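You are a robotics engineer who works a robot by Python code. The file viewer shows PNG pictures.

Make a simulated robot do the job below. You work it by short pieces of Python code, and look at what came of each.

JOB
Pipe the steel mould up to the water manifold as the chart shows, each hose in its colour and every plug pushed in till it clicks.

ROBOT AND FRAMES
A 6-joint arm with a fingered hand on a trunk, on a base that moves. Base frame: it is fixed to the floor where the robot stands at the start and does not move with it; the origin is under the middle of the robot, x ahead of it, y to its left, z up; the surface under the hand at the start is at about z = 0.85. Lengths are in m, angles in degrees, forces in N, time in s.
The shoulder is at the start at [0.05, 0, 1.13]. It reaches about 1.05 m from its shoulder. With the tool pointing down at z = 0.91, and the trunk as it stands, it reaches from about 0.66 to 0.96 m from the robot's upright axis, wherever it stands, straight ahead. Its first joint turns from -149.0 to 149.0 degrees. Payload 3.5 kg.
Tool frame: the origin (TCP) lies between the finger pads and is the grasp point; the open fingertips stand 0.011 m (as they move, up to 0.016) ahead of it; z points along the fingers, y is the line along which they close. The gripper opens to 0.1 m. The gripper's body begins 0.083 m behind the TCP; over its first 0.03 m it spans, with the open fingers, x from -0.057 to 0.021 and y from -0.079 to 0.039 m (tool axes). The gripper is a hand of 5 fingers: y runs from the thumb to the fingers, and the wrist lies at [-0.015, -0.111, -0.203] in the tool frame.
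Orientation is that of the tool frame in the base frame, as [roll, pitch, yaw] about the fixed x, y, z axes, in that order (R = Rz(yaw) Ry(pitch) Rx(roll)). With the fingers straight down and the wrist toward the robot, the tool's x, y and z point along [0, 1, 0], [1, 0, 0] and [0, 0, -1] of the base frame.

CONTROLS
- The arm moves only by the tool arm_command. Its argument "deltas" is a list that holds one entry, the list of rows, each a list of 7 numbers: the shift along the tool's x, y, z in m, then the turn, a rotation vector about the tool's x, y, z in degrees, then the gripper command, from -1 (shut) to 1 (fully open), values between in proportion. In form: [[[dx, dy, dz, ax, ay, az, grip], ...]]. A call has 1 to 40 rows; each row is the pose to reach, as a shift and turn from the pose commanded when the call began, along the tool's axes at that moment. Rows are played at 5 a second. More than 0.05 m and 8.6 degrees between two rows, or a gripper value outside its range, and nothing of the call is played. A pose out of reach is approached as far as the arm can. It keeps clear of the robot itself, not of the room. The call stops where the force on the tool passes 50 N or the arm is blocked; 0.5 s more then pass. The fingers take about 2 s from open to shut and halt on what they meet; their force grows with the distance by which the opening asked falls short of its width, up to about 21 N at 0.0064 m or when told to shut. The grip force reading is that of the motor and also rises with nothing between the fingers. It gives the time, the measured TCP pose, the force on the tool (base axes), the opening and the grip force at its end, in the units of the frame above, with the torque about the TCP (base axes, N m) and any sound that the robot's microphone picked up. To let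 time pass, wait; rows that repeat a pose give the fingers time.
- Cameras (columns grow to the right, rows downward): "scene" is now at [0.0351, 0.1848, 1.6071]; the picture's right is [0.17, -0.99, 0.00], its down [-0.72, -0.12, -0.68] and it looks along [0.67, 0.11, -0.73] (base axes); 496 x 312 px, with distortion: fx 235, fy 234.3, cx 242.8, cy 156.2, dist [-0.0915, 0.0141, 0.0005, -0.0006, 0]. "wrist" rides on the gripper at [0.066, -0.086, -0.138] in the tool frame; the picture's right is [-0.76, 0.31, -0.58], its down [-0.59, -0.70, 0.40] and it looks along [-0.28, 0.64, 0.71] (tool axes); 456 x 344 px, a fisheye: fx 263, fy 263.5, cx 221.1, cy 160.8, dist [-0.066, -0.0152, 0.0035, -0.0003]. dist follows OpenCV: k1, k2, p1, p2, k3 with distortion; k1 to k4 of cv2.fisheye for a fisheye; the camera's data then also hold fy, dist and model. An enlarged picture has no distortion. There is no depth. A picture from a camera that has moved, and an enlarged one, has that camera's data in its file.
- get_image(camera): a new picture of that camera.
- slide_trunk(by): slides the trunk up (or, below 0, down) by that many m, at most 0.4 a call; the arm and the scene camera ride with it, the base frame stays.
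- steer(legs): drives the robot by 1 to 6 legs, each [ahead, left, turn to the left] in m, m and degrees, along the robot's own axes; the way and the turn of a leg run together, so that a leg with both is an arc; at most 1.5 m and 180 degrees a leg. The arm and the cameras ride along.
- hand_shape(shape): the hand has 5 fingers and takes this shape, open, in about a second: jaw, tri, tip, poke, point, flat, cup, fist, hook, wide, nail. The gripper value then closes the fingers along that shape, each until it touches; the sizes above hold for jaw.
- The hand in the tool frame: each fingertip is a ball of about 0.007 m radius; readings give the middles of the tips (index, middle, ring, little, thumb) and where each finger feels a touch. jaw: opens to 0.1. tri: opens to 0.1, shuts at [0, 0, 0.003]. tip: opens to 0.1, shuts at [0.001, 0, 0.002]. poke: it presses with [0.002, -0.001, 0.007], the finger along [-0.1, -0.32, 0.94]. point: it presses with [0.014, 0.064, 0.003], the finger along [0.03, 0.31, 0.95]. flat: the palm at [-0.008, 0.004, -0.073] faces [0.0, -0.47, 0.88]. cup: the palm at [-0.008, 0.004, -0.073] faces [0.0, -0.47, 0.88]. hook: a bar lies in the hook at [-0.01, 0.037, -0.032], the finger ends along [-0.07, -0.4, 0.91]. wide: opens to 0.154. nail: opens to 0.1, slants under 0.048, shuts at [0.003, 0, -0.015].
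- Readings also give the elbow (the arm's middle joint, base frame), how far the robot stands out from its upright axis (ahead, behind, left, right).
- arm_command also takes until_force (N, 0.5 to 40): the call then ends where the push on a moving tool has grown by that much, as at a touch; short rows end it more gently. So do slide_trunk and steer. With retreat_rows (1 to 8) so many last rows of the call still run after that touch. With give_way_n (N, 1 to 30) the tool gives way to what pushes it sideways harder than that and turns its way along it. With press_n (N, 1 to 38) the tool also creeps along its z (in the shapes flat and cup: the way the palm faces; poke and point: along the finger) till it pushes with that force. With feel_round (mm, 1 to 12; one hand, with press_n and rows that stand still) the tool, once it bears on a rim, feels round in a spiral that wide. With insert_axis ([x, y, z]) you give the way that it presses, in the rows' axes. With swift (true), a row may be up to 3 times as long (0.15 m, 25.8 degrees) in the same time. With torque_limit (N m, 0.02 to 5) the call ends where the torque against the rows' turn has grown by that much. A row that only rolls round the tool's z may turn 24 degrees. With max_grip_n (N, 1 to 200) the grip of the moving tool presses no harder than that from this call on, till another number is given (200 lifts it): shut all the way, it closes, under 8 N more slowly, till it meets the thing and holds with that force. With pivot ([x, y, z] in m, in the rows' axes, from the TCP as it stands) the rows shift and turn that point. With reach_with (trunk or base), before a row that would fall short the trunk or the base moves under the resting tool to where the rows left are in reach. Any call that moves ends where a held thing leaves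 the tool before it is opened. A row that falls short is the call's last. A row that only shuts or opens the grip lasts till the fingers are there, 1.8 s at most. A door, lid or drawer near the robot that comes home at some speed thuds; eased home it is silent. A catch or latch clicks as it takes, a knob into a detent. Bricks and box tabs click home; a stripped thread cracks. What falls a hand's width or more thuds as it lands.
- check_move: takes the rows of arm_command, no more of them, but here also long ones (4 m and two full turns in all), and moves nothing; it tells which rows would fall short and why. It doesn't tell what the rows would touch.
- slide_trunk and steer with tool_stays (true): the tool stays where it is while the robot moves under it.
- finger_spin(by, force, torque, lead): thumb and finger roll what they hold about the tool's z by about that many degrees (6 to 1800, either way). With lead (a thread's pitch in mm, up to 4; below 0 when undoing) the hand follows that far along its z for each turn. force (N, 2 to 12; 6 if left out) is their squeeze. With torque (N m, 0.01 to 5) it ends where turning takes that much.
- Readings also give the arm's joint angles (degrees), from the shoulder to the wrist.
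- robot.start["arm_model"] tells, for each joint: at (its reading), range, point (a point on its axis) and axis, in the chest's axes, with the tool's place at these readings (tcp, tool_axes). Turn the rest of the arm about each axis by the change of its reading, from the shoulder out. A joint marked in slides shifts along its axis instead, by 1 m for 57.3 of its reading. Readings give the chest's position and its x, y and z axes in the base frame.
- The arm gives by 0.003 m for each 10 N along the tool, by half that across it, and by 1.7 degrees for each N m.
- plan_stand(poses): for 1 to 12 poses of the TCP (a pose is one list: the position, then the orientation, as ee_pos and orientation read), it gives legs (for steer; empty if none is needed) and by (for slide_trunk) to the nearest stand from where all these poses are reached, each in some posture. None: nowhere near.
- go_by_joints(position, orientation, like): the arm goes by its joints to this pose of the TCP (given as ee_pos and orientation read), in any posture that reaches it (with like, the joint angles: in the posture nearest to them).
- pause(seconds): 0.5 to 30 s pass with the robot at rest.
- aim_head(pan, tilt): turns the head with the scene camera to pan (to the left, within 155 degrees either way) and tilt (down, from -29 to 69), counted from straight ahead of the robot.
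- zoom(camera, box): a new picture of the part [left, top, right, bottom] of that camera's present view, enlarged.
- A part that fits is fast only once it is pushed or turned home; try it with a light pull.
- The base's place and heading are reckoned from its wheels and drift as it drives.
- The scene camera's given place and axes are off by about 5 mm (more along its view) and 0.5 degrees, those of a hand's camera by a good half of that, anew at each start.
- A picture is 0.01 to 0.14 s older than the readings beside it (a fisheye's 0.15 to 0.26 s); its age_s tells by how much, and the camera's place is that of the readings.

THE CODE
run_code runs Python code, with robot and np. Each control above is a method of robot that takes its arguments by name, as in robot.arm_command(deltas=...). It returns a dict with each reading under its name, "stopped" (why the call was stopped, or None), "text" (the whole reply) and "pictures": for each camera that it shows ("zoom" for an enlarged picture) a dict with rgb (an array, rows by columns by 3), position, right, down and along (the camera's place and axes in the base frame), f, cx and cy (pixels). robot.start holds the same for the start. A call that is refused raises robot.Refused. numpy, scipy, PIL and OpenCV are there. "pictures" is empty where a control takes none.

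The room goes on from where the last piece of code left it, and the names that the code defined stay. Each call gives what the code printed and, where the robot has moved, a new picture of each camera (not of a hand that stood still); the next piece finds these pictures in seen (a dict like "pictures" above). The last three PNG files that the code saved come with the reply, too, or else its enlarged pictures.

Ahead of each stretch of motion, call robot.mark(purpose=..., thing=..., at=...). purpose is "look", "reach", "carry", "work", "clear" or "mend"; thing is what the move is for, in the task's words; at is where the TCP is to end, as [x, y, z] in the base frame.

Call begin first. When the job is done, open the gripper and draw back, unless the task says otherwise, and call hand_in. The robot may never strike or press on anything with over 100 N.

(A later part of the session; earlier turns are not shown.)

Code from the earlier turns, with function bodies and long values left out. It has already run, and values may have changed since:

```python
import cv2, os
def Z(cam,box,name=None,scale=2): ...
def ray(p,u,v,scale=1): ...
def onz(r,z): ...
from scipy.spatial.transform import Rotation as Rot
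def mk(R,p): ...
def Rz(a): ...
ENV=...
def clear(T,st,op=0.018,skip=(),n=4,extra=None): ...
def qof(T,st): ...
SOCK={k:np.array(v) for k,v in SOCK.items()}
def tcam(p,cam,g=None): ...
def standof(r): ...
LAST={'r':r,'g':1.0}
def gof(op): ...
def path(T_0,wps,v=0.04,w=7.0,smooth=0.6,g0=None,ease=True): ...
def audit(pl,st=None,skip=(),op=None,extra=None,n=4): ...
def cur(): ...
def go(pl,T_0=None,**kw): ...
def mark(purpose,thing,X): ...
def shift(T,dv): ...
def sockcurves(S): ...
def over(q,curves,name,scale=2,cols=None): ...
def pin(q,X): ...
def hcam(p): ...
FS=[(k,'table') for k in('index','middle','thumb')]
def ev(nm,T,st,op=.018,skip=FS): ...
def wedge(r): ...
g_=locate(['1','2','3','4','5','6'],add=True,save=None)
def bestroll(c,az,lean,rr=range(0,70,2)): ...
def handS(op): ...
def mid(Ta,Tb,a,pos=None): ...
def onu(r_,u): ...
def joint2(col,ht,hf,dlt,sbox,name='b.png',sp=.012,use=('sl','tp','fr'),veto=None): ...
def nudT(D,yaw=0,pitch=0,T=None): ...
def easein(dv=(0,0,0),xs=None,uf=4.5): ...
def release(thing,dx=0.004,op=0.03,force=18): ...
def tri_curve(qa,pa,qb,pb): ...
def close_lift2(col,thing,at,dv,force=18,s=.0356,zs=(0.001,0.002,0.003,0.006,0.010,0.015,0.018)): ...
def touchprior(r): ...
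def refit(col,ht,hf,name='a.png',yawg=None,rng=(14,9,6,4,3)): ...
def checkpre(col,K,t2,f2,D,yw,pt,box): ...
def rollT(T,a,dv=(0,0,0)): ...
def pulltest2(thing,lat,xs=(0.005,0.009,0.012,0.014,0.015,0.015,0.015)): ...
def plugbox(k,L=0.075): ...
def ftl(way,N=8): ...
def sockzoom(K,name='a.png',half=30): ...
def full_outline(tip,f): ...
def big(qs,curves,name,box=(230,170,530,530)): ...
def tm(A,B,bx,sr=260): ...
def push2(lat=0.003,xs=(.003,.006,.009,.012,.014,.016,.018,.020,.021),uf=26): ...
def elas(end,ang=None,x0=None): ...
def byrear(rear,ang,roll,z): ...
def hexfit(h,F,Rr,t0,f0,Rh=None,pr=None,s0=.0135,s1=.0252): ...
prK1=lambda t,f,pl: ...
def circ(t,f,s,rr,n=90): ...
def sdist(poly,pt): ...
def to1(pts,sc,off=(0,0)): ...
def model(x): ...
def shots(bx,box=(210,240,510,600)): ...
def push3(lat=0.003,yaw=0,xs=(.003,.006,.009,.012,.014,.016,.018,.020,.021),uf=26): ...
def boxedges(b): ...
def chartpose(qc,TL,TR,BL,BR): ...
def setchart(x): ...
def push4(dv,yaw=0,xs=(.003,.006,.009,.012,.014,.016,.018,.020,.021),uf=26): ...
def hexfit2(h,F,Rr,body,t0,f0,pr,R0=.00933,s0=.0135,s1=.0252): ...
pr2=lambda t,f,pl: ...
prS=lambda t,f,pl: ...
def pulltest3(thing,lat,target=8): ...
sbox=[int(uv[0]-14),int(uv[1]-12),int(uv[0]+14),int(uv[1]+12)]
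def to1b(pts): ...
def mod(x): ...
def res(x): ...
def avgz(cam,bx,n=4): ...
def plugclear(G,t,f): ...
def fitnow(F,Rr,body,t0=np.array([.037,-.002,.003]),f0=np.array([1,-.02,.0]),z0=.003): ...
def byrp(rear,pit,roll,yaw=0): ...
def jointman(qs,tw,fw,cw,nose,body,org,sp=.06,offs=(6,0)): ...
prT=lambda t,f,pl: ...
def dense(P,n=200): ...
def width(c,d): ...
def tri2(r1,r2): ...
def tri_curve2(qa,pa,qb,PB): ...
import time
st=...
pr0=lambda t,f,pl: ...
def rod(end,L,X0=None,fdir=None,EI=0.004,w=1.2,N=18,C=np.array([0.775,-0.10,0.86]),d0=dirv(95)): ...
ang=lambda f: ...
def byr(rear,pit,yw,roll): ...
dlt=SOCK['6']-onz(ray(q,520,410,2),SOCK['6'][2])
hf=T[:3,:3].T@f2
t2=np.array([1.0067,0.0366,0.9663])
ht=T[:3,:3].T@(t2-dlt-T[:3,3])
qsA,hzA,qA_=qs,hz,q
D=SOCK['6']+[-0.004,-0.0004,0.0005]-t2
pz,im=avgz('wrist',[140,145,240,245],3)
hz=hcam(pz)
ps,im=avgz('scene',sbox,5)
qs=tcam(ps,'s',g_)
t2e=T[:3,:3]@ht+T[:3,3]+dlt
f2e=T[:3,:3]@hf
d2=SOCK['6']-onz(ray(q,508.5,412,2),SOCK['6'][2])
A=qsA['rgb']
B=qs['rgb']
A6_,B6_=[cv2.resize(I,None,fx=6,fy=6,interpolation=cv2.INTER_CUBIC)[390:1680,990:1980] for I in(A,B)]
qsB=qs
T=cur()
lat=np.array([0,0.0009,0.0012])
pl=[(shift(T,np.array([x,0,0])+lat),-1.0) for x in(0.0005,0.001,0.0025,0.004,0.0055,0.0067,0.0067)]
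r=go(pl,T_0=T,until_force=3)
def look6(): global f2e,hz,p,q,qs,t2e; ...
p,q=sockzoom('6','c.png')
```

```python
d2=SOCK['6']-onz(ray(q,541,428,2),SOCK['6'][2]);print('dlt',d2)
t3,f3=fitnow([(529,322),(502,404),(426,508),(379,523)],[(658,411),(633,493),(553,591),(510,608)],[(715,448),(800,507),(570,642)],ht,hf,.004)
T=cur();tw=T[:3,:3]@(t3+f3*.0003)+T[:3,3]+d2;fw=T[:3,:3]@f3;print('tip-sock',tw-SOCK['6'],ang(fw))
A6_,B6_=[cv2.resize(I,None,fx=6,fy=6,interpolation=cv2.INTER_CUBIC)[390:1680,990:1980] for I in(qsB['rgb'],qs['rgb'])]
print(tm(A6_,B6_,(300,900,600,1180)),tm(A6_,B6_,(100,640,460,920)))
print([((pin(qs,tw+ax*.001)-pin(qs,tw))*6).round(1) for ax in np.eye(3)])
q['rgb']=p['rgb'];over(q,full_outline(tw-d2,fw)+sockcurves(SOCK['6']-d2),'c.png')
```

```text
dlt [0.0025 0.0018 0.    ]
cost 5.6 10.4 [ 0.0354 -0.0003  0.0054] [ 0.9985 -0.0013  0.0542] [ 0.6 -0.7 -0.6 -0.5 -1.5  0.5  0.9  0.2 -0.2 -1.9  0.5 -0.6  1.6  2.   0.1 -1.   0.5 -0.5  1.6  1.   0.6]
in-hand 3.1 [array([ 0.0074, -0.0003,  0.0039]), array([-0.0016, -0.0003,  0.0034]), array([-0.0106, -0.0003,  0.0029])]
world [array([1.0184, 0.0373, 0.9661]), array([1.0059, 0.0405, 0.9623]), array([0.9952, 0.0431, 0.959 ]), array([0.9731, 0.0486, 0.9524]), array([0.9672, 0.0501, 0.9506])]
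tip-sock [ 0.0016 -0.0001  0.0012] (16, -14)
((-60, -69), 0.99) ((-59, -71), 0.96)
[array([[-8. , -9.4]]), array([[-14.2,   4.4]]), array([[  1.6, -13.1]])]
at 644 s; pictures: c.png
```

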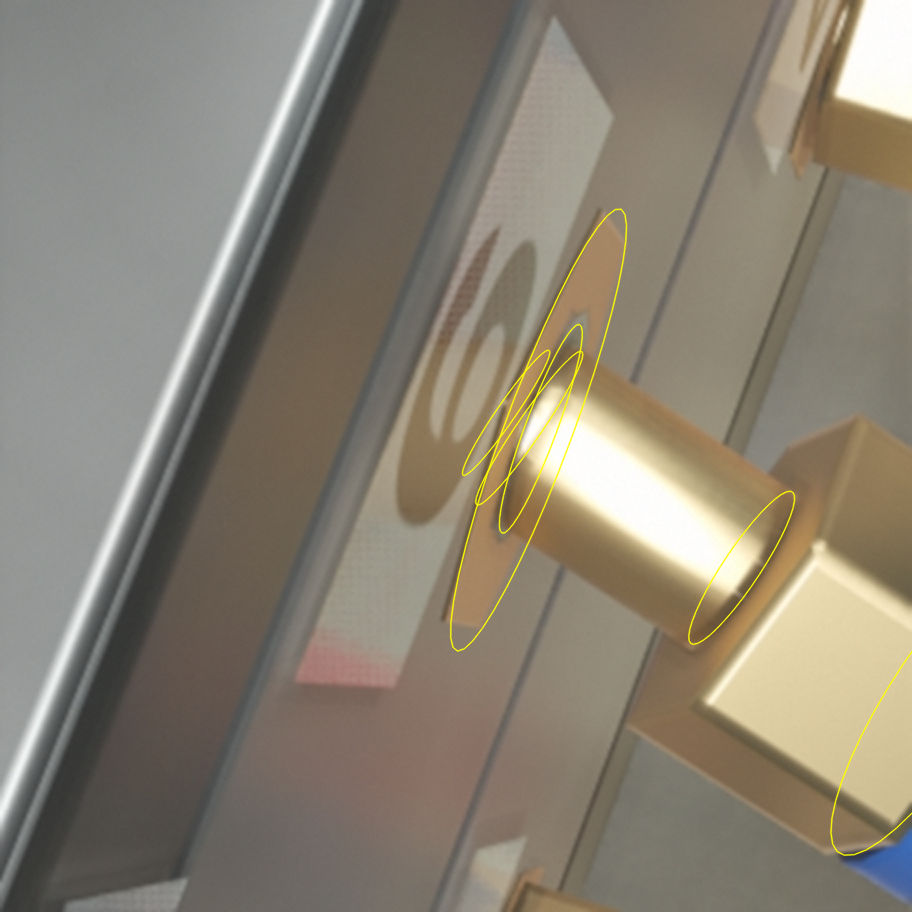

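```python
ht,hf=t3+f3*.0003,f3
def swing(tip_now,steps,roll_add=0):
    """steps: (fraction of the tilt removed, depth); tip_now = tip minus socket as seen"""
    T=cur();tp=T[:3,:3]@ht+T[:3,3];fw=T[:3,:3]@hf;ax=np.cross(fw,[1,0,0]);th=np.arcsin(np.linalg.norm(ax));ax/=np.linalg.norm(ax);n=np.r_[0,fw[1:]]/np.linalg.norm(fw[1:]);pl=[]
    for a_,d in steps:
        Rr=Rot.from_euler('x',roll_add*a_,degrees=True).as_matrix()@Rot.from_rotvec(ax*th*a_).as_matrix()@T[:3,:3];h=0.0006*np.degrees(th*(1-a_))/21.5
        pl.append((mk(Rr,tp-np.array(tip_now)+np.array([d,0,0])+n*h-Rr@ht),-1.0))
    print('tilt',np.degrees(th).round(1));return T,pl
T,pl=swing([0.0016,-0.0001,0.0009],[(0.0,0.002),(0.06,0.0025),(0.15,0.003),(0.26,0.0034),(0.37,0.0038),(0.46,0.0041),(0.5,0.0043),(0.5,0.0043)]);audit(pl)
qsC=qs;r=go(pl,T_0=T,until_force=6);wedge(r)
time.sleep(0.3);look6();p,q=sockzoom('6','c.png')
```

```text
tilt 21.4
8 rows; clear [(0.0191, 6, ('index', 'mould')), (0.0258, 2, ('thumb', 'mould')), (0.0365, 0, ('middle', 'p4')), (0.0366, 6, ('middle', 'mould'))]
 qmin [ 25.  87.   0.  13.  -4. -75.  71.] qmax [ 25.  88.   0.  15.  -2. -67.  78.] maxstep [0. 0. 0. 0. 0. 2. 2.]
tcp [0.9858 0.0386 0.9628] F [-4.3  0.1 -2.1] {'stopped': None, 'clock': 646.2, 'torque': [0.01, 0.04, -0.1], 'opening': 0.0096, 'gripper_force': 20.7, 'touch': [[0.0088, 0.0078, 0.0025], [-0.0095, 0.0092, 0.0039], None, None, [-0.0024, -0.0086, 0.0027]], "joints allow a turn about the tool's z of": [40.0, -140.0]} q [25.2, 87.9, 0.0, 15.0, -3.6, -75.5, 71.0] chestz 1.2139
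  tips [[0.0075, 0.0117, 0.0033], [-0.009, 0.0131, 0.0042], [-0.0032, -0.0149, 0.0036]]
  touch-tip mm [[1.3, -3.9, -0.8], [-0.5, -3.9, -0.3], [0.8, 6.3, -0.9]]
tip-sock [ 0.0028 -0.0011 -0.0002] (8, -7)
model px [[477.9772 448.3014]]
at 646 s; pictures: scene, wrist, a.png, b.png, c.png
```

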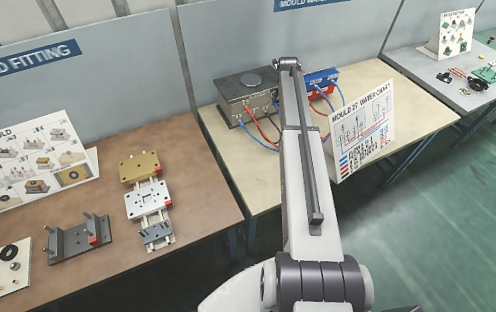

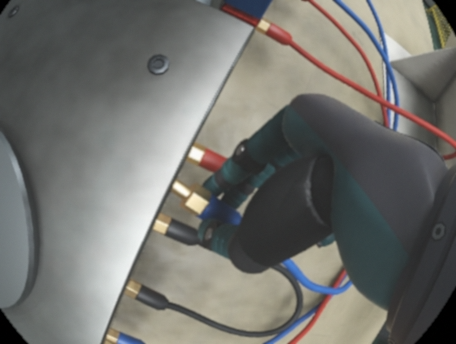

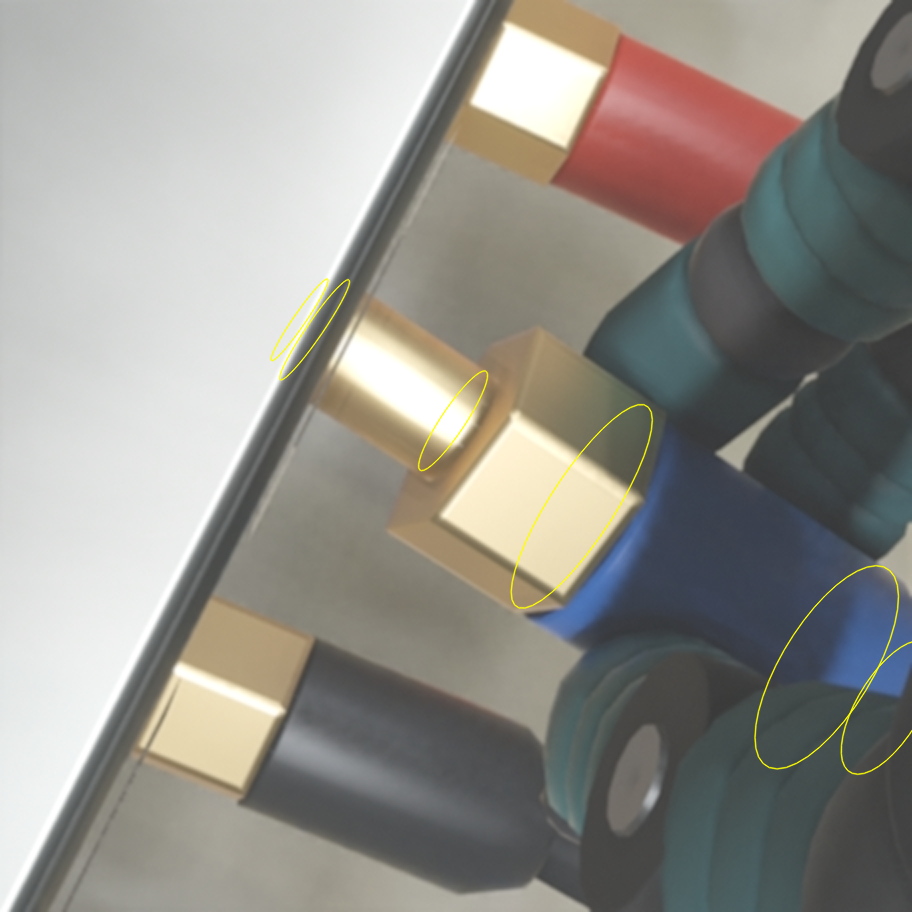

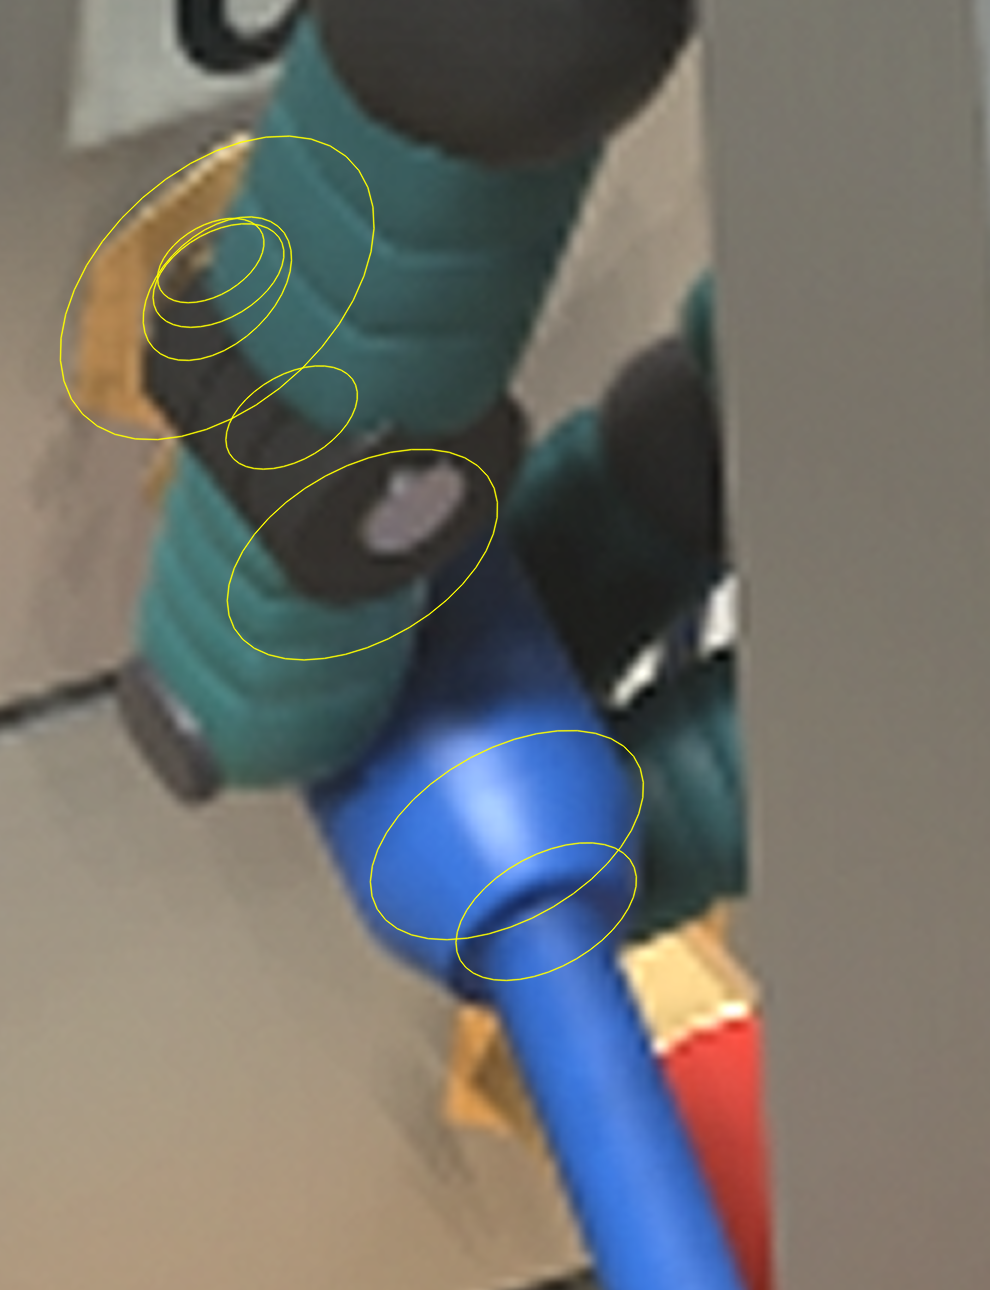

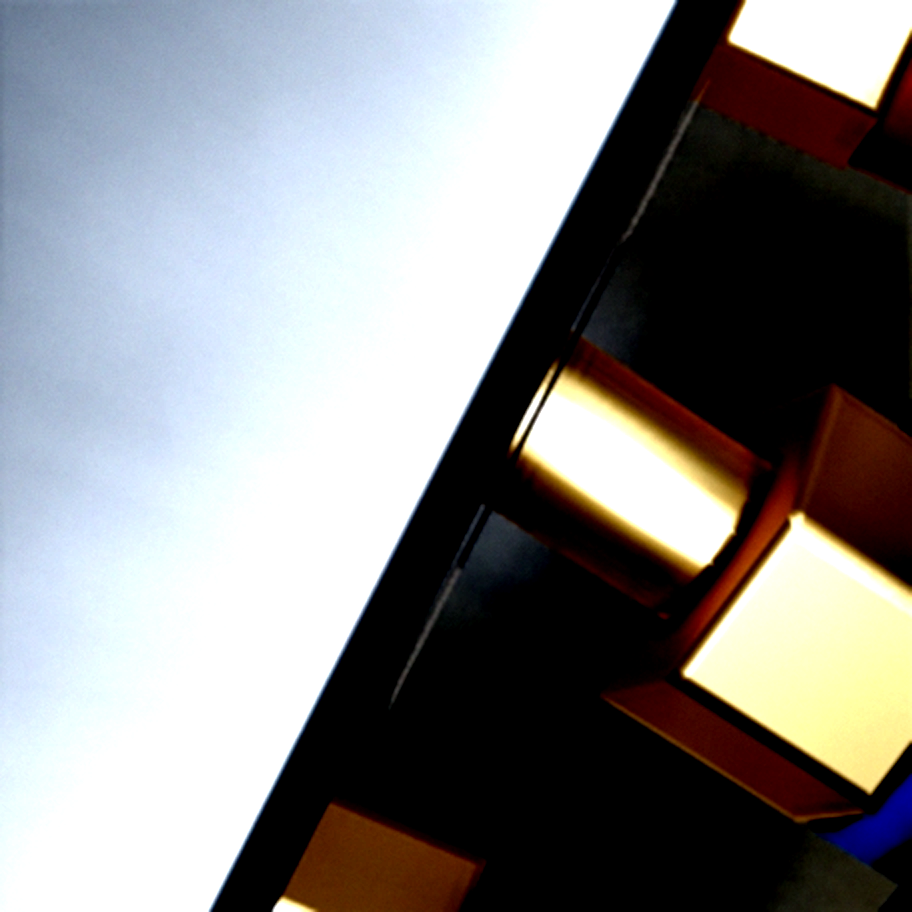

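```python
t3,f3=fitnow([(540,326),(514,413),(437,516),(388,530)],[(668,414),(643,501),(564,597),(516,613)],[(720,455),(800,510),(870,557),(580,645)],ht,hf,.0035)
ht,hf=t3+f3*.0003,f3;print(ang(cur()[:3,:3]@hf))
T,pl=swing([0.0037,-0.0002,0.0003],[(0.12,0.0038),(0.3,0.004),(0.5,0.0043),(0.7,0.0046),(0.88,0.0049),(1,0.0052),(1,0.0052)]);audit(pl)
ev('full',shift(pl[-1][0],[0.0095,0,0]),st);print(qof(shift(pl[-1][0],[0.022,0,0]),st))
r=go(pl,T_0=T,until_force=8);wedge(r)
time.sleep(0.3);look6()
```

```text
cost 6.4 7.6 [ 0.0346 -0.0005  0.005 ] [ 0.9995 -0.0158  0.0282] [ 0.2  0.3 -0.4 -0.8 -1.2  0.4  0.7 -0.6 -0.9 -0.7  0.8 -0.9  1.2  2.2  0.6 -1.3 -0.1  0.5  0.3  0.1  0.3 -0.7]
in-hand 1.6 [array([ 0.0066, -0.0001,  0.0042]), array([-0.0024,  0.    ,  0.0039]), array([-0.0114,  0.0002,  0.0037])]
world [array([1.0206, 0.0364, 0.9651]), array([1.0074, 0.038 , 0.9629]), array([0.9962, 0.0393, 0.9609]), array([0.973 , 0.0421, 0.957 ]), array([0.9668, 0.0429, 0.956 ])]
(10, -7)
tilt 11.8
7 rows; clear [(0.0125, 5, ('index', 'mould')), (0.0197, 5, ('thumb', 'mould')), (0.0202, 5, ('palm', 'mould')), (0.0326, 5, ('middle', 'mould'))]
 qmin [ 24.  88.   0.  15.  -7. -84.  64.] qmax [ 25.  89.   0.  17.  -4. -77.  70.] maxstep [0. 0. 0. 0. 1. 2. 1.]
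    full [ 24.  89.  18.  -7. -84.  65.] m 6.9 [(0.003, 'index', 'mould'), (0.0102, 'thumb', 'mould')]
[ 23.5605  88.9488   0.      18.251   -7.2269 -84.4551  64.9923]
tcp [0.9871 0.0364 0.969 ] F [-4.3 -1.1 -0.8] {'stopped': None, 'clock': 647.7, 'torque': [0.02, -0.01, -0.07], 'opening': 0.0096, 'gripper_force': 20.8, 'touch': [[0.0079, 0.0082, 0.0033], [-0.0087, 0.0079, 0.0045], None, None, [-0.0012, -0.0088, 0.0027]], "joints allow a turn about the tool's z of": [20.0, -120.0]} q [24.3, 88.9, 0.0, 17.1, -7.1, -84.0, 64.3] chestz 1.2139
  tips [[0.0075, 0.0117, 0.0033], [-0.009, 0.0131, 0.0042], [-0.0014, -0.0131, 0.0034]]
  touch-tip mm [[0.4, -3.5, 0.0], [0.3, -5.2, 0.3], [0.2, 4.3, -0.7]]
tip-sock [0.0031 0.0009 0.0007] (0, 0)
at 648 s; pictures: scene, wrist, a.png, b.png
```

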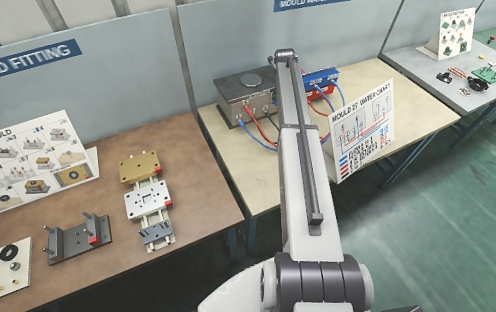

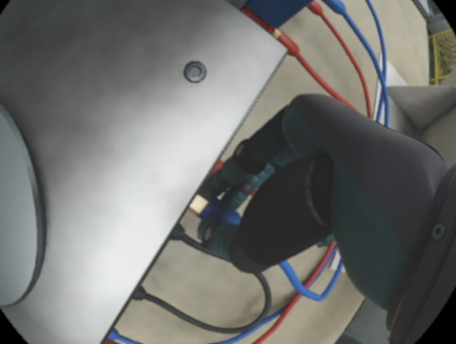

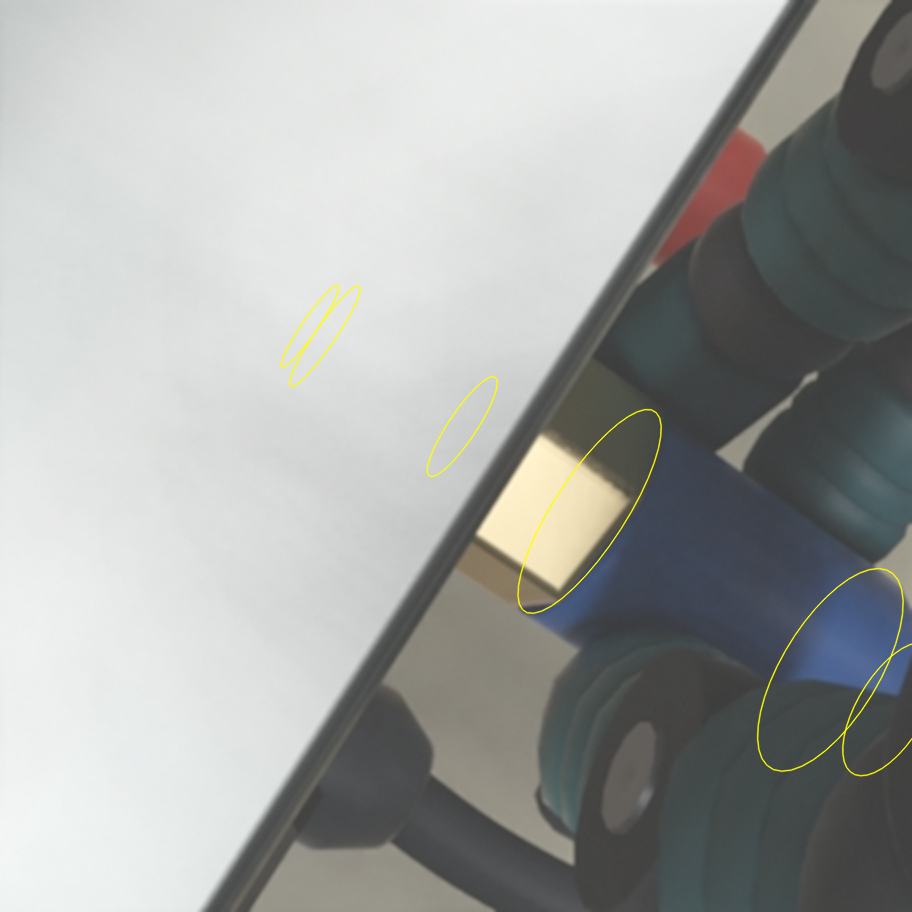

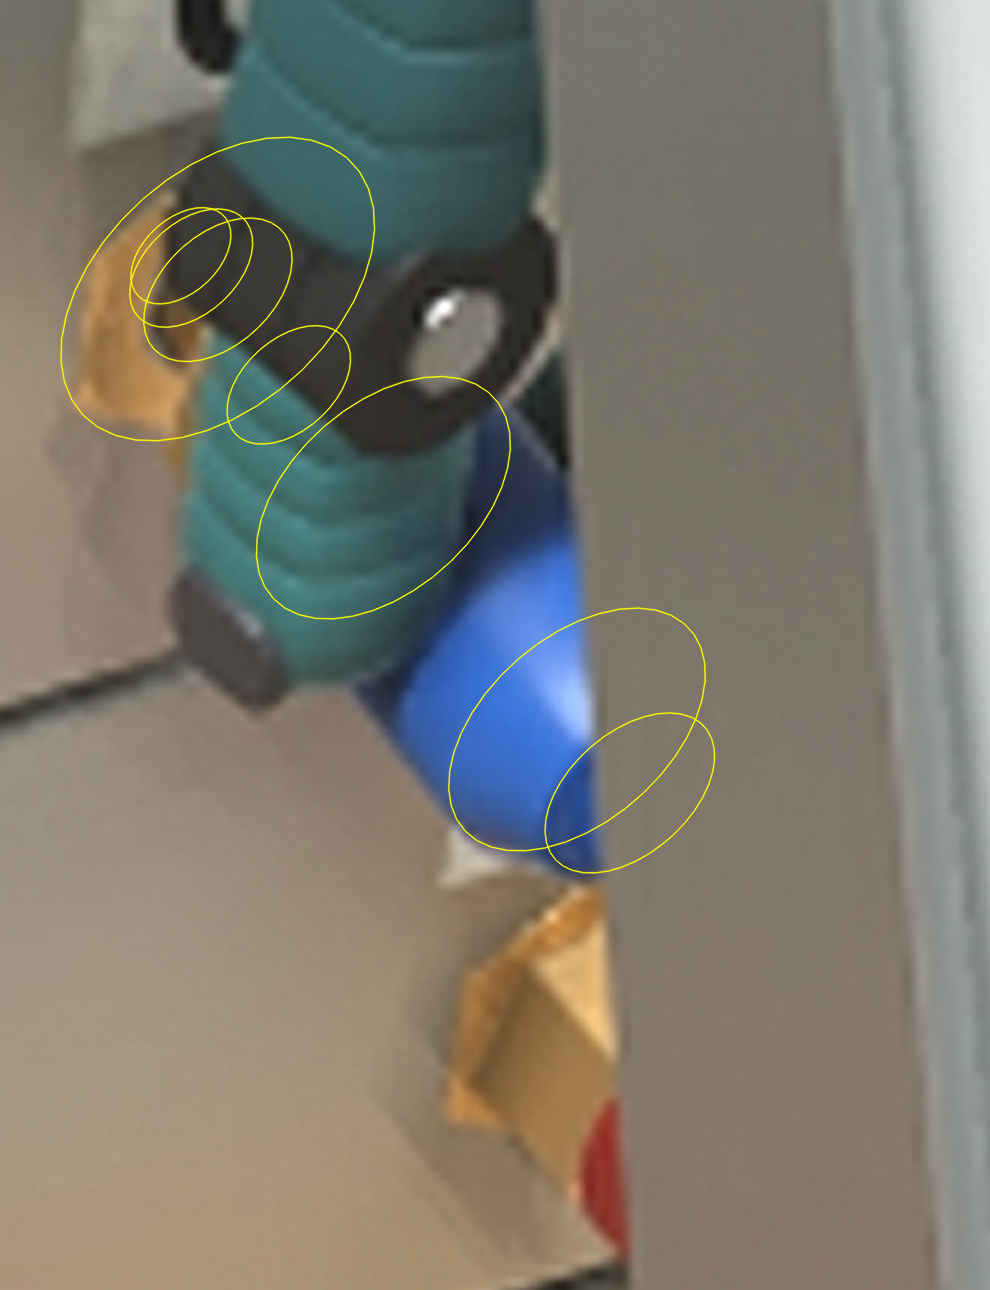

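```python
print(cur())
print(ht,hf)
```

```text
[[ 0.9993 -0.0156  0.0343  0.9871]
 [-0.0301 -0.8779  0.4779  0.0364]
 [ 0.0227 -0.4786 -0.8778  0.969 ]
 [ 0.      0.      0.      1.    ]]
[ 0.0349 -0.0006  0.005 ] [ 0.9995 -0.0158  0.0282]
at 648 s; pictures: none, as the robot has not moved
```

```python
print(LAST['cmd'][:3,3]-cur()[:3,3])
mark('work','blue hose plug into port 6',cur()[:3,3]+[0.011,0,0])
r=push3(lat=0.003,xs=(.004,.007,.010,.012,.014,.016,.018,.019),uf=23)
print(r['text'])
```

```text
[ 0.0003 -0.0018 -0.0006]
tcp [1.0009 0.0355 0.9688] F [-18.8  -5.1  -2.8] {'stopped': None, 'clock': 649.7, 'torque': [-0.04, 0.07, -0.12], 'opening': 0.0099, 'gripper_force': 21.2, 'touch': [[0.0074, 0.0085, 0.0035], [-0.0112, 0.009, 0.0038], None, None, [-0.0056, -0.009, 0.0025]], "joints allow a turn about the tool's z of": [10.0, -110.0], 'heard': 'snap'} q [23.7, 88.9, 0.0, 17.9, -7.4, -84.5, 65.1] chestz 1.2146
  tips [[0.0069, 0.0135, 0.0035], [-0.0101, 0.0128, 0.0035], [-0.0049, -0.0145, 0.0018]]
  touch-tip mm [[0.5, -5.0, 0.0], [-1.1, -3.8, 0.3], [-0.7, 5.5, 0.7]]
HEARD snap
clock: 649.7
ee_pos: [1.0014, 0.1018, 0.9688]
orientation: [-151.5, -0.9, 1.2]
force: [-18.5, -6.1, -2.8]
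torque: [-0.04, 0.07, -0.12]
opening: 0.0099
gripper_force: 21.2
shape: tri
fingertips: [[0.0069, 0.0135, 0.0035], [-0.0101, 0.0128, 0.0035], [-0.0231, -0.0188, -0.0551], [-0.0323, -0.0168, -0.0627], [-0.0049, -0.0145, 0.0018]]
touch: [[0.0074, 0.0085, 0.0035], [-0.0112, 0.009, 0.0038], -, -, [-0.0056, -0.009, 0.0025]]
joint angles: [23.7, 88.9, 0.0, 17.9, -7.4, -84.5, 65.1]
elbow: [0.8944, 0.1461, 1.201]
joints allow a turn about the tool's z of: [10.0, -110.0]
trunk travel left (down, up): [-0.71, 0.0]
robot x, y, heading: [0.2101, 0.4273, -0.5]
stands out: [0.873, 0.331, 0.31, 0.397]
chest position: [0.2084, 0.4275, 1.2146]
chest axes: [[1.0, -0.0084, 0.0018], [0.0084, 1.0, 0.0007], [-0.0018, -0.0007, 1.0]]
head pan, tilt: [-21.9, 51.9]
heard: snap
at 650 s; pictures: scene, wrist
```

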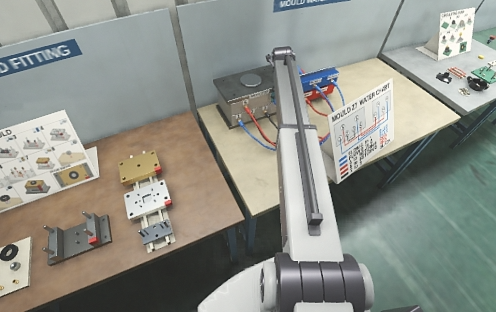

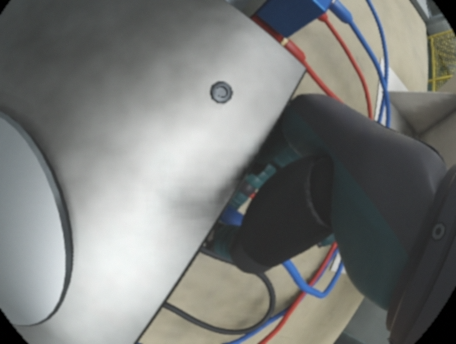

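```python
r=pulltest3('blue hose plug in port 6',0.003,target=7)
```

```text
pull 0.013228857991170604
tcp [0.9978 0.037  0.9681] F [ 6.6 -0.5  1. ] {'stopped': None, 'clock': 651.2, 'mean force': [7.19, -0.51, 0.65], 'torque': [0.0, -0.03, -0.05], 'opening': 0.0097, 'gripper_force': 20.7, 'touch': [[0.0074, 0.0076, 0.0029], [-0.0093, 0.0084, 0.0038], None, None, [-0.0017, -0.0093, 0.0029]], "joints allow a turn about the tool's z of": [10.0, -120.0]} q [24.1, 88.9, 0.0, 17.4, -6.9, -83.8, 64.5] chestz 1.214
  tips [[0.0069, 0.0135, 0.0035], [-0.0086, 0.0133, 0.0042], [-0.0019, -0.0145, 0.0033]]
PULL [ 7.2 -0.9  0.6]
at 651 s; pictures: scene, wrist
```

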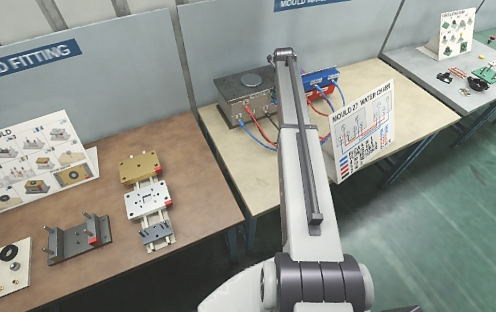

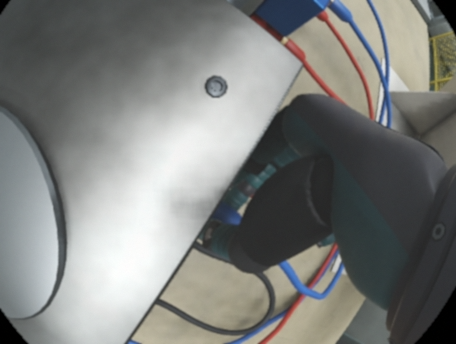

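```python
ENV['p6']=plugbox('6')
c=Z('scene',[290,70,420,200],'c.png');qc=tcam(c,'s',g_)
print({k:(np.round(v[1],3).tolist(),np.round(v[2],3).tolist()) for k,v in ENV.items()})
print(FS)
```

```text
{'table': ([0.91, -0.2, 0.825], [0.334, 1.8, 0.025]), 'wall': ([1.272, 0.0, 0.85], [0.028, 2.0, 0.85]), 'mould': ([1.111, 0.109, 0.937], [0.089, 0.155, 0.091]), 'ring': ([1.112, 0.11, 1.02], [0.052, 0.053, 0.02]), 'man': ([1.043, -0.241, 0.942], [0.022, 0.114, 0.064]), 'plate': ([1.07, -0.241, 0.933], [0.008, 0.119, 0.087]), 'pipes': ([1.157, -0.24, 0.95], [0.087, 0.06, 0.06]), 'chart': ([0.667, -0.2, 0.983], [0.003, 0.211, 0.154]), 'foot': ([0.687, -0.197, 0.85], [0.096, 0.21, 0.004]), 'leftstuff': ([0.875, 0.875, 0.903], [0.225, 0.325, 0.057]), 'rightstuff': ([0.922, -1.4, 0.998], [0.322, 0.4, 0.152]), 'prop0': ([0.694, -0.073, 0.946], [0.03, 0.004, 0.106]), 'prop1': ([0.732, -0.312, 0.946], [0.03, 0.004, 0.106]), 'p1': ([0.982, 0.214, 0.895], [0.037, 0.01, 0.009]), 'p4': ([0.982, 0.004, 0.895], [0.037, 0.01, 0.009]), 'p3': ([0.982, 0.074, 0.895], [0.037, 0.009, 0.009]), 'p2': ([0.982, 0.144, 0.895], [0.037, 0.01, 0.009]), 'p5': ([0.982, 0.179, 0.965], [0.037, 0.01, 0.009]), 'p6': ([0.982, 0.039, 0.965], [0.037, 0.01, 0.009])}
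[('index', 'table'), ('middle', 'table'), ('thumb', 'table')]
at 651 s; pictures: c.png
```

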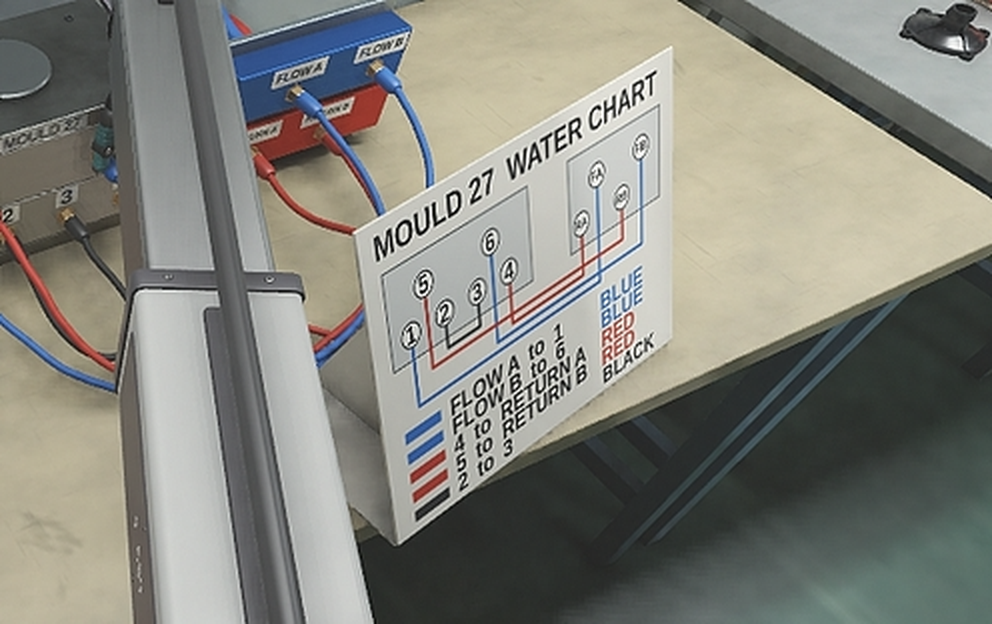

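```python
x=chartpose(qc,(354,233),(672,46),(397,545),(672,340));setchart(x)
st=standof(LAST['r']);print(st)
T=shift(LAST['cmd'],[0.004,0,0])
print(clear(T,st,op=0.03,n=6))
```

```text
centre shift [-0.043   0.0152] turn 10.3 res [ 0.3 -0.1  1.   0.8  0.2 -0.1 -1.7 -0.2]
corners [[0.698, 0.014, 1.114], [0.773, -0.399, 1.115], [0.551, -0.013, 0.854], [0.627, -0.425, 0.854]] corner shifts [0.085 0.031 0.079 0.005]
(np.float64(0.23096738701398947), np.float64(0.4037767600930546), np.float64(-3.4906945515370165), np.float64(1.214))
[(-0.0003, 'thumb', 'p6'), (0.0028, 'middle', 'p6'), (0.0034, 'index', 'p6'), (0.0035, 'index', 'mould'), (0.0104, 'thumb', 'mould'), (0.0128, 'palm', 'mould')]
at 651 s; pictures: none, as the robot has not moved
```

```python
T=shift(LAST['cmd'],[0.004,0,0])
T1=shift(T,-T[:3,2]*0.035-[0.012,0,0]);T2=mk(T[:3,:3],np.array([0.915,0.03,1.10]))
pl=path(T,[(T1,gof(0.03),0.015),(T2,gof(0.03),0.035)],g0=gof(0.03))
audit(pl,skip=FS,n=7)
r=release('blue hose plug in port 6',op=0.03,force=18)
print(r['opening'],r.get('touch'))
```

```text
8 rows; clear [(-0.0, 0, ('thumb', 'p6')), (0.0045, 0, ('middle', 'p6')), (0.0048, 0, ('index', 'mould')), (0.005, 0, ('index', 'p6')), (0.0118, 0, ('thumb', 'mould')), (0.0157, 0, ('palm', 'mould')), (0.0364, 2, ('middle', 'mould'))]
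 qmin [ 24.  89.   0.  14.  -7. -94.  60.] qmax [ 28.  99.   0.  17.  -7. -84.  65.] maxstep [1. 2. 0. 1. 0. 2. 1.]
tcp [0.9977 0.0363 0.9682] F [-0.7 -0.3 -0.1] {'stopped': None, 'clock': 653.2, 'mean force': [0.12, -0.08, -0.23], 'torque': [0.0, -0.02, -0.02], 'opening': 0.0305, 'gripper_force': 0.0, "joints allow a turn about the tool's z of": [10.0, -120.0]} q [24.0, 88.9, 0.0, 17.6, -7.0, -83.9, 64.5] chestz 1.2149
  tips [[0.0086, 0.0211, 0.0041], [-0.0077, 0.0236, 0.0042], [-0.0011, -0.024, 0.0029]]
0.0305 None
at 653 s; pictures: scene, wrist
```

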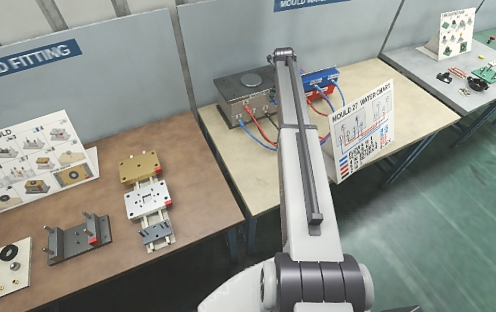

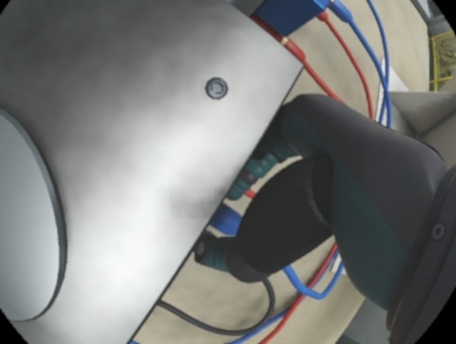

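```python
T=cur()
T1=shift(T,-T[:3,2]*0.035-[0.012,0,0]);T2=mk(T[:3,:3],np.array([0.90,0.04,1.10]))
pl=path(T,[(T1,gof(0.03),0.015),(T2,gof(0.03),0.035)],g0=gof(0.03))
audit(pl,skip=FS,n=9)
print(clear(T2,st,op=0.03))
mark('clear','blue hose plug in port 6',T2[:3,3])
r=go(pl,T_0=T)
```

```text
9 rows; clear [(-0.0007, 0, ('thumb', 'p6')), (0.0037, 0, ('index', 'mould')), (0.0045, 0, ('middle', 'p6')), (0.005, 0, ('index', 'p6')), (0.0109, 0, ('thumb', 'mould')), (0.0142, 0, ('palm', 'mould')), (0.0337, 2, ('middle', 'mould')), (0.136, 8, ('little', 'chart'))]
 qmin [ 24.  89.   0.  13.  -7. -94.  60.] qmax [ 27.  99.   0.  17.  -7. -84.  64.] maxstep [1. 2. 0. 1. 0. 2. 1.]
[(0.1104, 'index', 'p6'), (0.1166, 'middle', 'p6'), (0.1191, 'index', 'mould'), (0.1329, 'thumb', 'p6')]
tcp [0.8987 0.04   1.1001] F [-0.2  0.2  0. ] {'stopped': None, 'clock': 655.5, 'torque': [0.01, 0.03, -0.01], 'opening': 0.0305, 'gripper_force': 0.1, "joints allow a turn about the tool's z of": [30.0, -120.0]} q [27.4, 99.5, 0.0, 13.1, -6.7, -94.0, 60.0] chestz 1.2149
  tips [[0.0086, 0.0211, 0.0041], [-0.0077, 0.0236, 0.0042], [-0.0011, -0.024, 0.0029]]
at 655 s; pictures: scene, wrist
```

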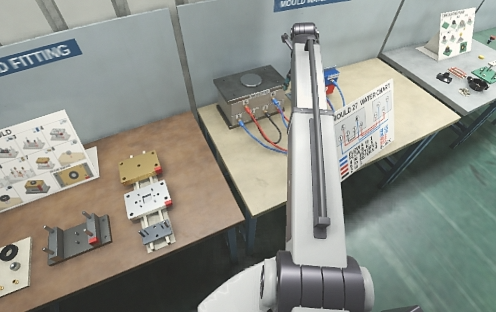

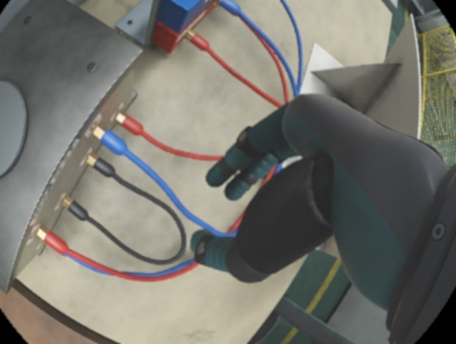

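```python
c=Z('scene',[215,70,305,170],'a.png')
w=Z('wrist',[10,80,190,290],'b.png')
w2=Z('wrist',[170,0,440,200],'c.png')
```

```text
at 655 s; pictures: a.png, b.png, c.png
```

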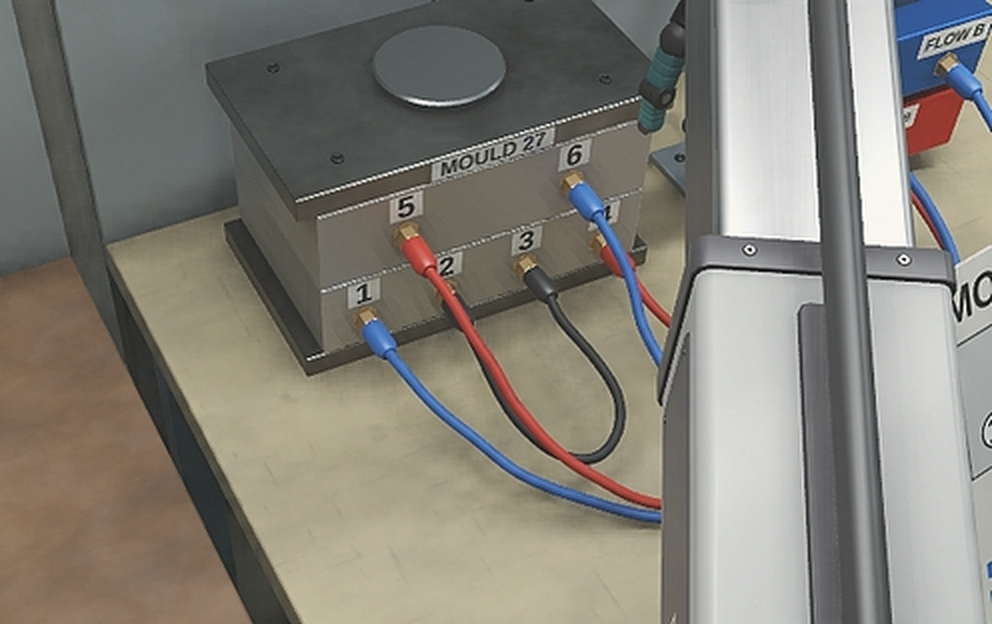

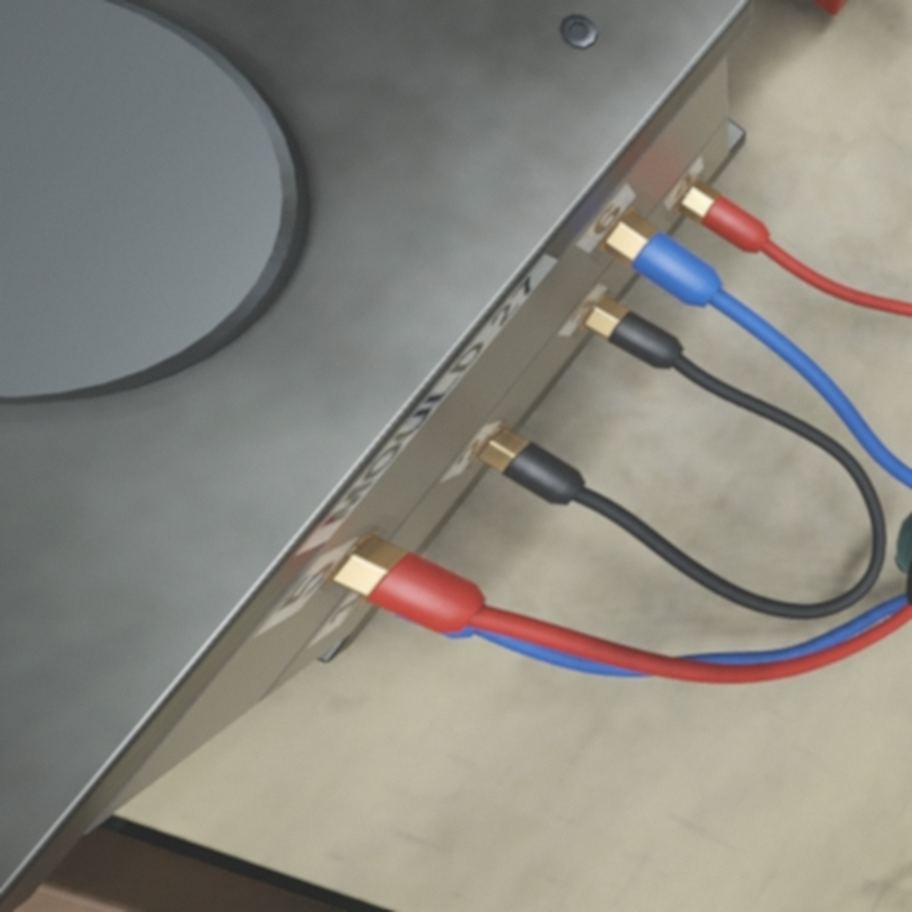

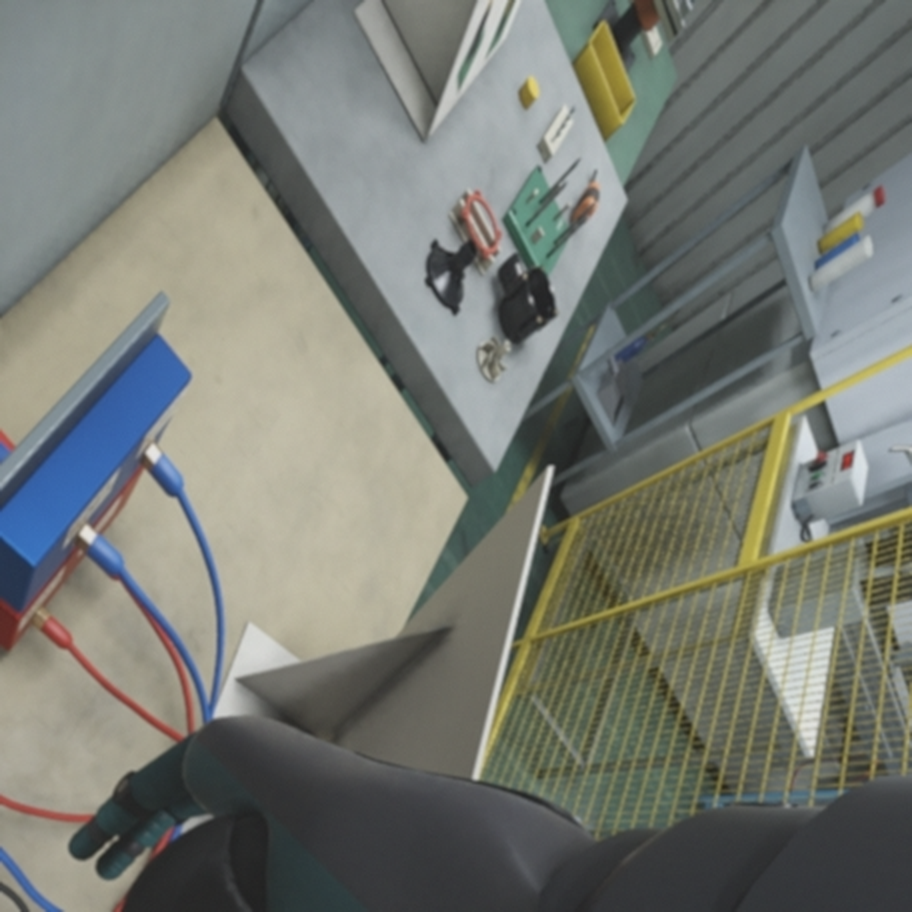

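```python
print([ (j.get('range')) for j in robot.start['arm_model']['joints']] if 'joints' in robot.start['arm_model'] else robot.start['arm_model'])
xc=x.copy()
def chartpt(w,h,x):
    c0=np.array([0.715,-0.219,0]);X=np.array([0.6305+h*0.1495/0.261,-0.0095-w,0.8535+h]);return (X-c0)@Rz(x[2]).T+c0+[x[0],x[1],0]
R0=cur()[:3,:3]
def PUSH(c,tilt,roll,yaw=0):
    Rb=np.array([[1,0,0],[0,-1,0],[0,0,-1.]])
    R=Rz(yaw)@Rot.from_euler('y',-tilt,degrees=True).as_matrix()@Rot.from_euler('x',roll,degrees=True).as_matrix()@Rb
    return mk(R,c)
print(PUSH([0,0,0],0,29)[:3,:3].round(2))
for w in (0.06,0.09,0.12):
  for tilt,roll in ((15,30),(25,30),(25,40),(35,40)):
    c=chartpt(w,0.04,xc)+[-0.03,0,0.005]
    T=PUSH(c,tilt,roll)
    print(w,tilt,roll,c.round(3),qof(T,st).round(0),clear(T,st,op=0.005,n=4))
```

```text
{'at': [0.74, 121.84, 0.0, 11.72, 0.46, -84.82, -0.6], 'range': [[-147.0, 147.0], [38.0, 138.0], [0.0, 0.0], [0.0, 19.0], [-164.0, 164.0], [-115.0, 115.0], [-172.0, 172.0]], 'point': [[0.0505, -0.0007, -0.1297], [0.0506, -0.0007, 0.0003], [0.3565, -0.0048, 0.19], [0.5473, -0.0074, 0.3084], [0.5473, -0.0074, 0.3084], [0.6323, -0.0085, 0.3611], [0.6714, -0.0085, 0.3091]], 'axis': [[-0.0005, 0.0007, -1.0], [-0.013, -0.9999, -0.0006], [0.0, 0.0, 0.0], [0.8497, -0.0114, 0.5271], [0.8497, -0.0114, 0.5271], [-0.0088, -0.9999, -0.0074], [0.6017, 0.0006, -0.7987]], 'slides': [False, False, False, True, False, False, False], 'tcp': [0.7435, 0.0067, 0.1581], 'tool_axes': [[0.0004, 1.0, 0.0011], [1.0, -0.0004, -0.0001], [-0.0001, 0.0011, -1.0]]}
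[[ 1.    0.    0.  ]
 [ 0.   -0.87  0.48]
 [ 0.   -0.48 -0.87]]
0.06 15 30 [ 0.555 -0.068  0.899] [ 64.  79.   0.   2.  12. -67.  20.] [(0.0085, 'index', 'chart'), (0.0186, 'thumb', 'chart'), (0.0212, 'middle', 'chart'), (0.0297, 'middle', 'foot')]
0.06 25 30 [ 0.555 -0.068  0.899] [ 68.  77.   0.   2.  23. -64.  12.] [(0.0089, 'index', 'chart'), (0.0189, 'thumb', 'chart'), (0.0192, 'middle', 'chart'), (0.0281, 'middle', 'foot')]
0.06 25 40 [ 0.555 -0.068  0.899] [ 69.  78.   0.   4.  26. -74.  11.] [(0.0078, 'index', 'chart'), (0.0181, 'middle', 'chart'), (0.0203, 'thumb', 'chart'), (0.027, 'middle', 'foot')]
0.06 35 40 [ 0.555 -0.068  0.899] [ 72.  75.   0.   4.  36. -73.   3.] [(0.0085, 'index', 'chart'), (0.016, 'middle', 'chart'), (0.0207, 'thumb', 'chart'), (0.0258, 'middle', 'foot')]
0.09 15 30 [ 0.56  -0.097  0.899] [ 64.  80.   0.   4.  12. -68.  20.] [(0.0085, 'index', 'chart'), (0.0186, 'thumb', 'chart'), (0.0212, 'middle', 'chart'), (0.0297, 'middle', 'foot')]
0.09 25 30 [ 0.56  -0.097  0.899] [ 68.  78.   0.   4.  23. -65.  12.] [(0.0089, 'index', 'chart'), (0.0189, 'thumb', 'chart'), (0.0192, 'middle', 'chart'), (0.0281, 'middle', 'foot')]
0.09 25 40 [ 0.56  -0.097  0.899] [ 69.  78.   0.   6.  26. -75.  11.] [(0.0078, 'index', 'chart'), (0.0181, 'middle', 'chart'), (0.0203, 'thumb', 'chart'), (0.027, 'middle', 'foot')]
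0.09 35 40 [ 0.56  -0.097  0.899] [ 72.  76.   0.   6.  36. -74.   3.] [(0.0085, 'index', 'chart'), (0.016, 'middle', 'chart'), (0.0207, 'thumb', 'chart'), (0.0258, 'middle', 'foot')]
0.12 15 30 [ 0.565 -0.127  0.899] [ 65.  80.   0.   6.  12. -69.  19.] [(0.0085, 'index', 'chart'), (0.0186, 'thumb', 'chart'), (0.0212, 'middle', 'chart'), (0.0297, 'middle', 'foot')]
0.12 25 30 [ 0.565 -0.127  0.899] [ 69.  79.   0.   5.  23. -65.  12.] [(0.0089, 'index', 'chart'), (0.0189, 'thumb', 'chart'), (0.0192, 'middle', 'chart'), (0.0281, 'middle', 'foot')]
0.12 25 40 [ 0.565 -0.127  0.899] [ 70.  79.   0.   7.  26. -76.  11.] [(0.0078, 'index', 'chart'), (0.0181, 'middle', 'chart'), (0.0203, 'thumb', 'chart'), (0.027, 'middle', 'foot')]
0.12 35 40 [ 0.565 -0.127  0.899] [ 73.  77.   0.   7.  36. -74.   4.] [(0.0085, 'index', 'chart'), (0.016, 'middle', 'chart'), (0.0207, 'thumb', 'chart'), (0.0258, 'middle', 'foot')]
at 655 s; pictures: none, as the robot has not moved
```

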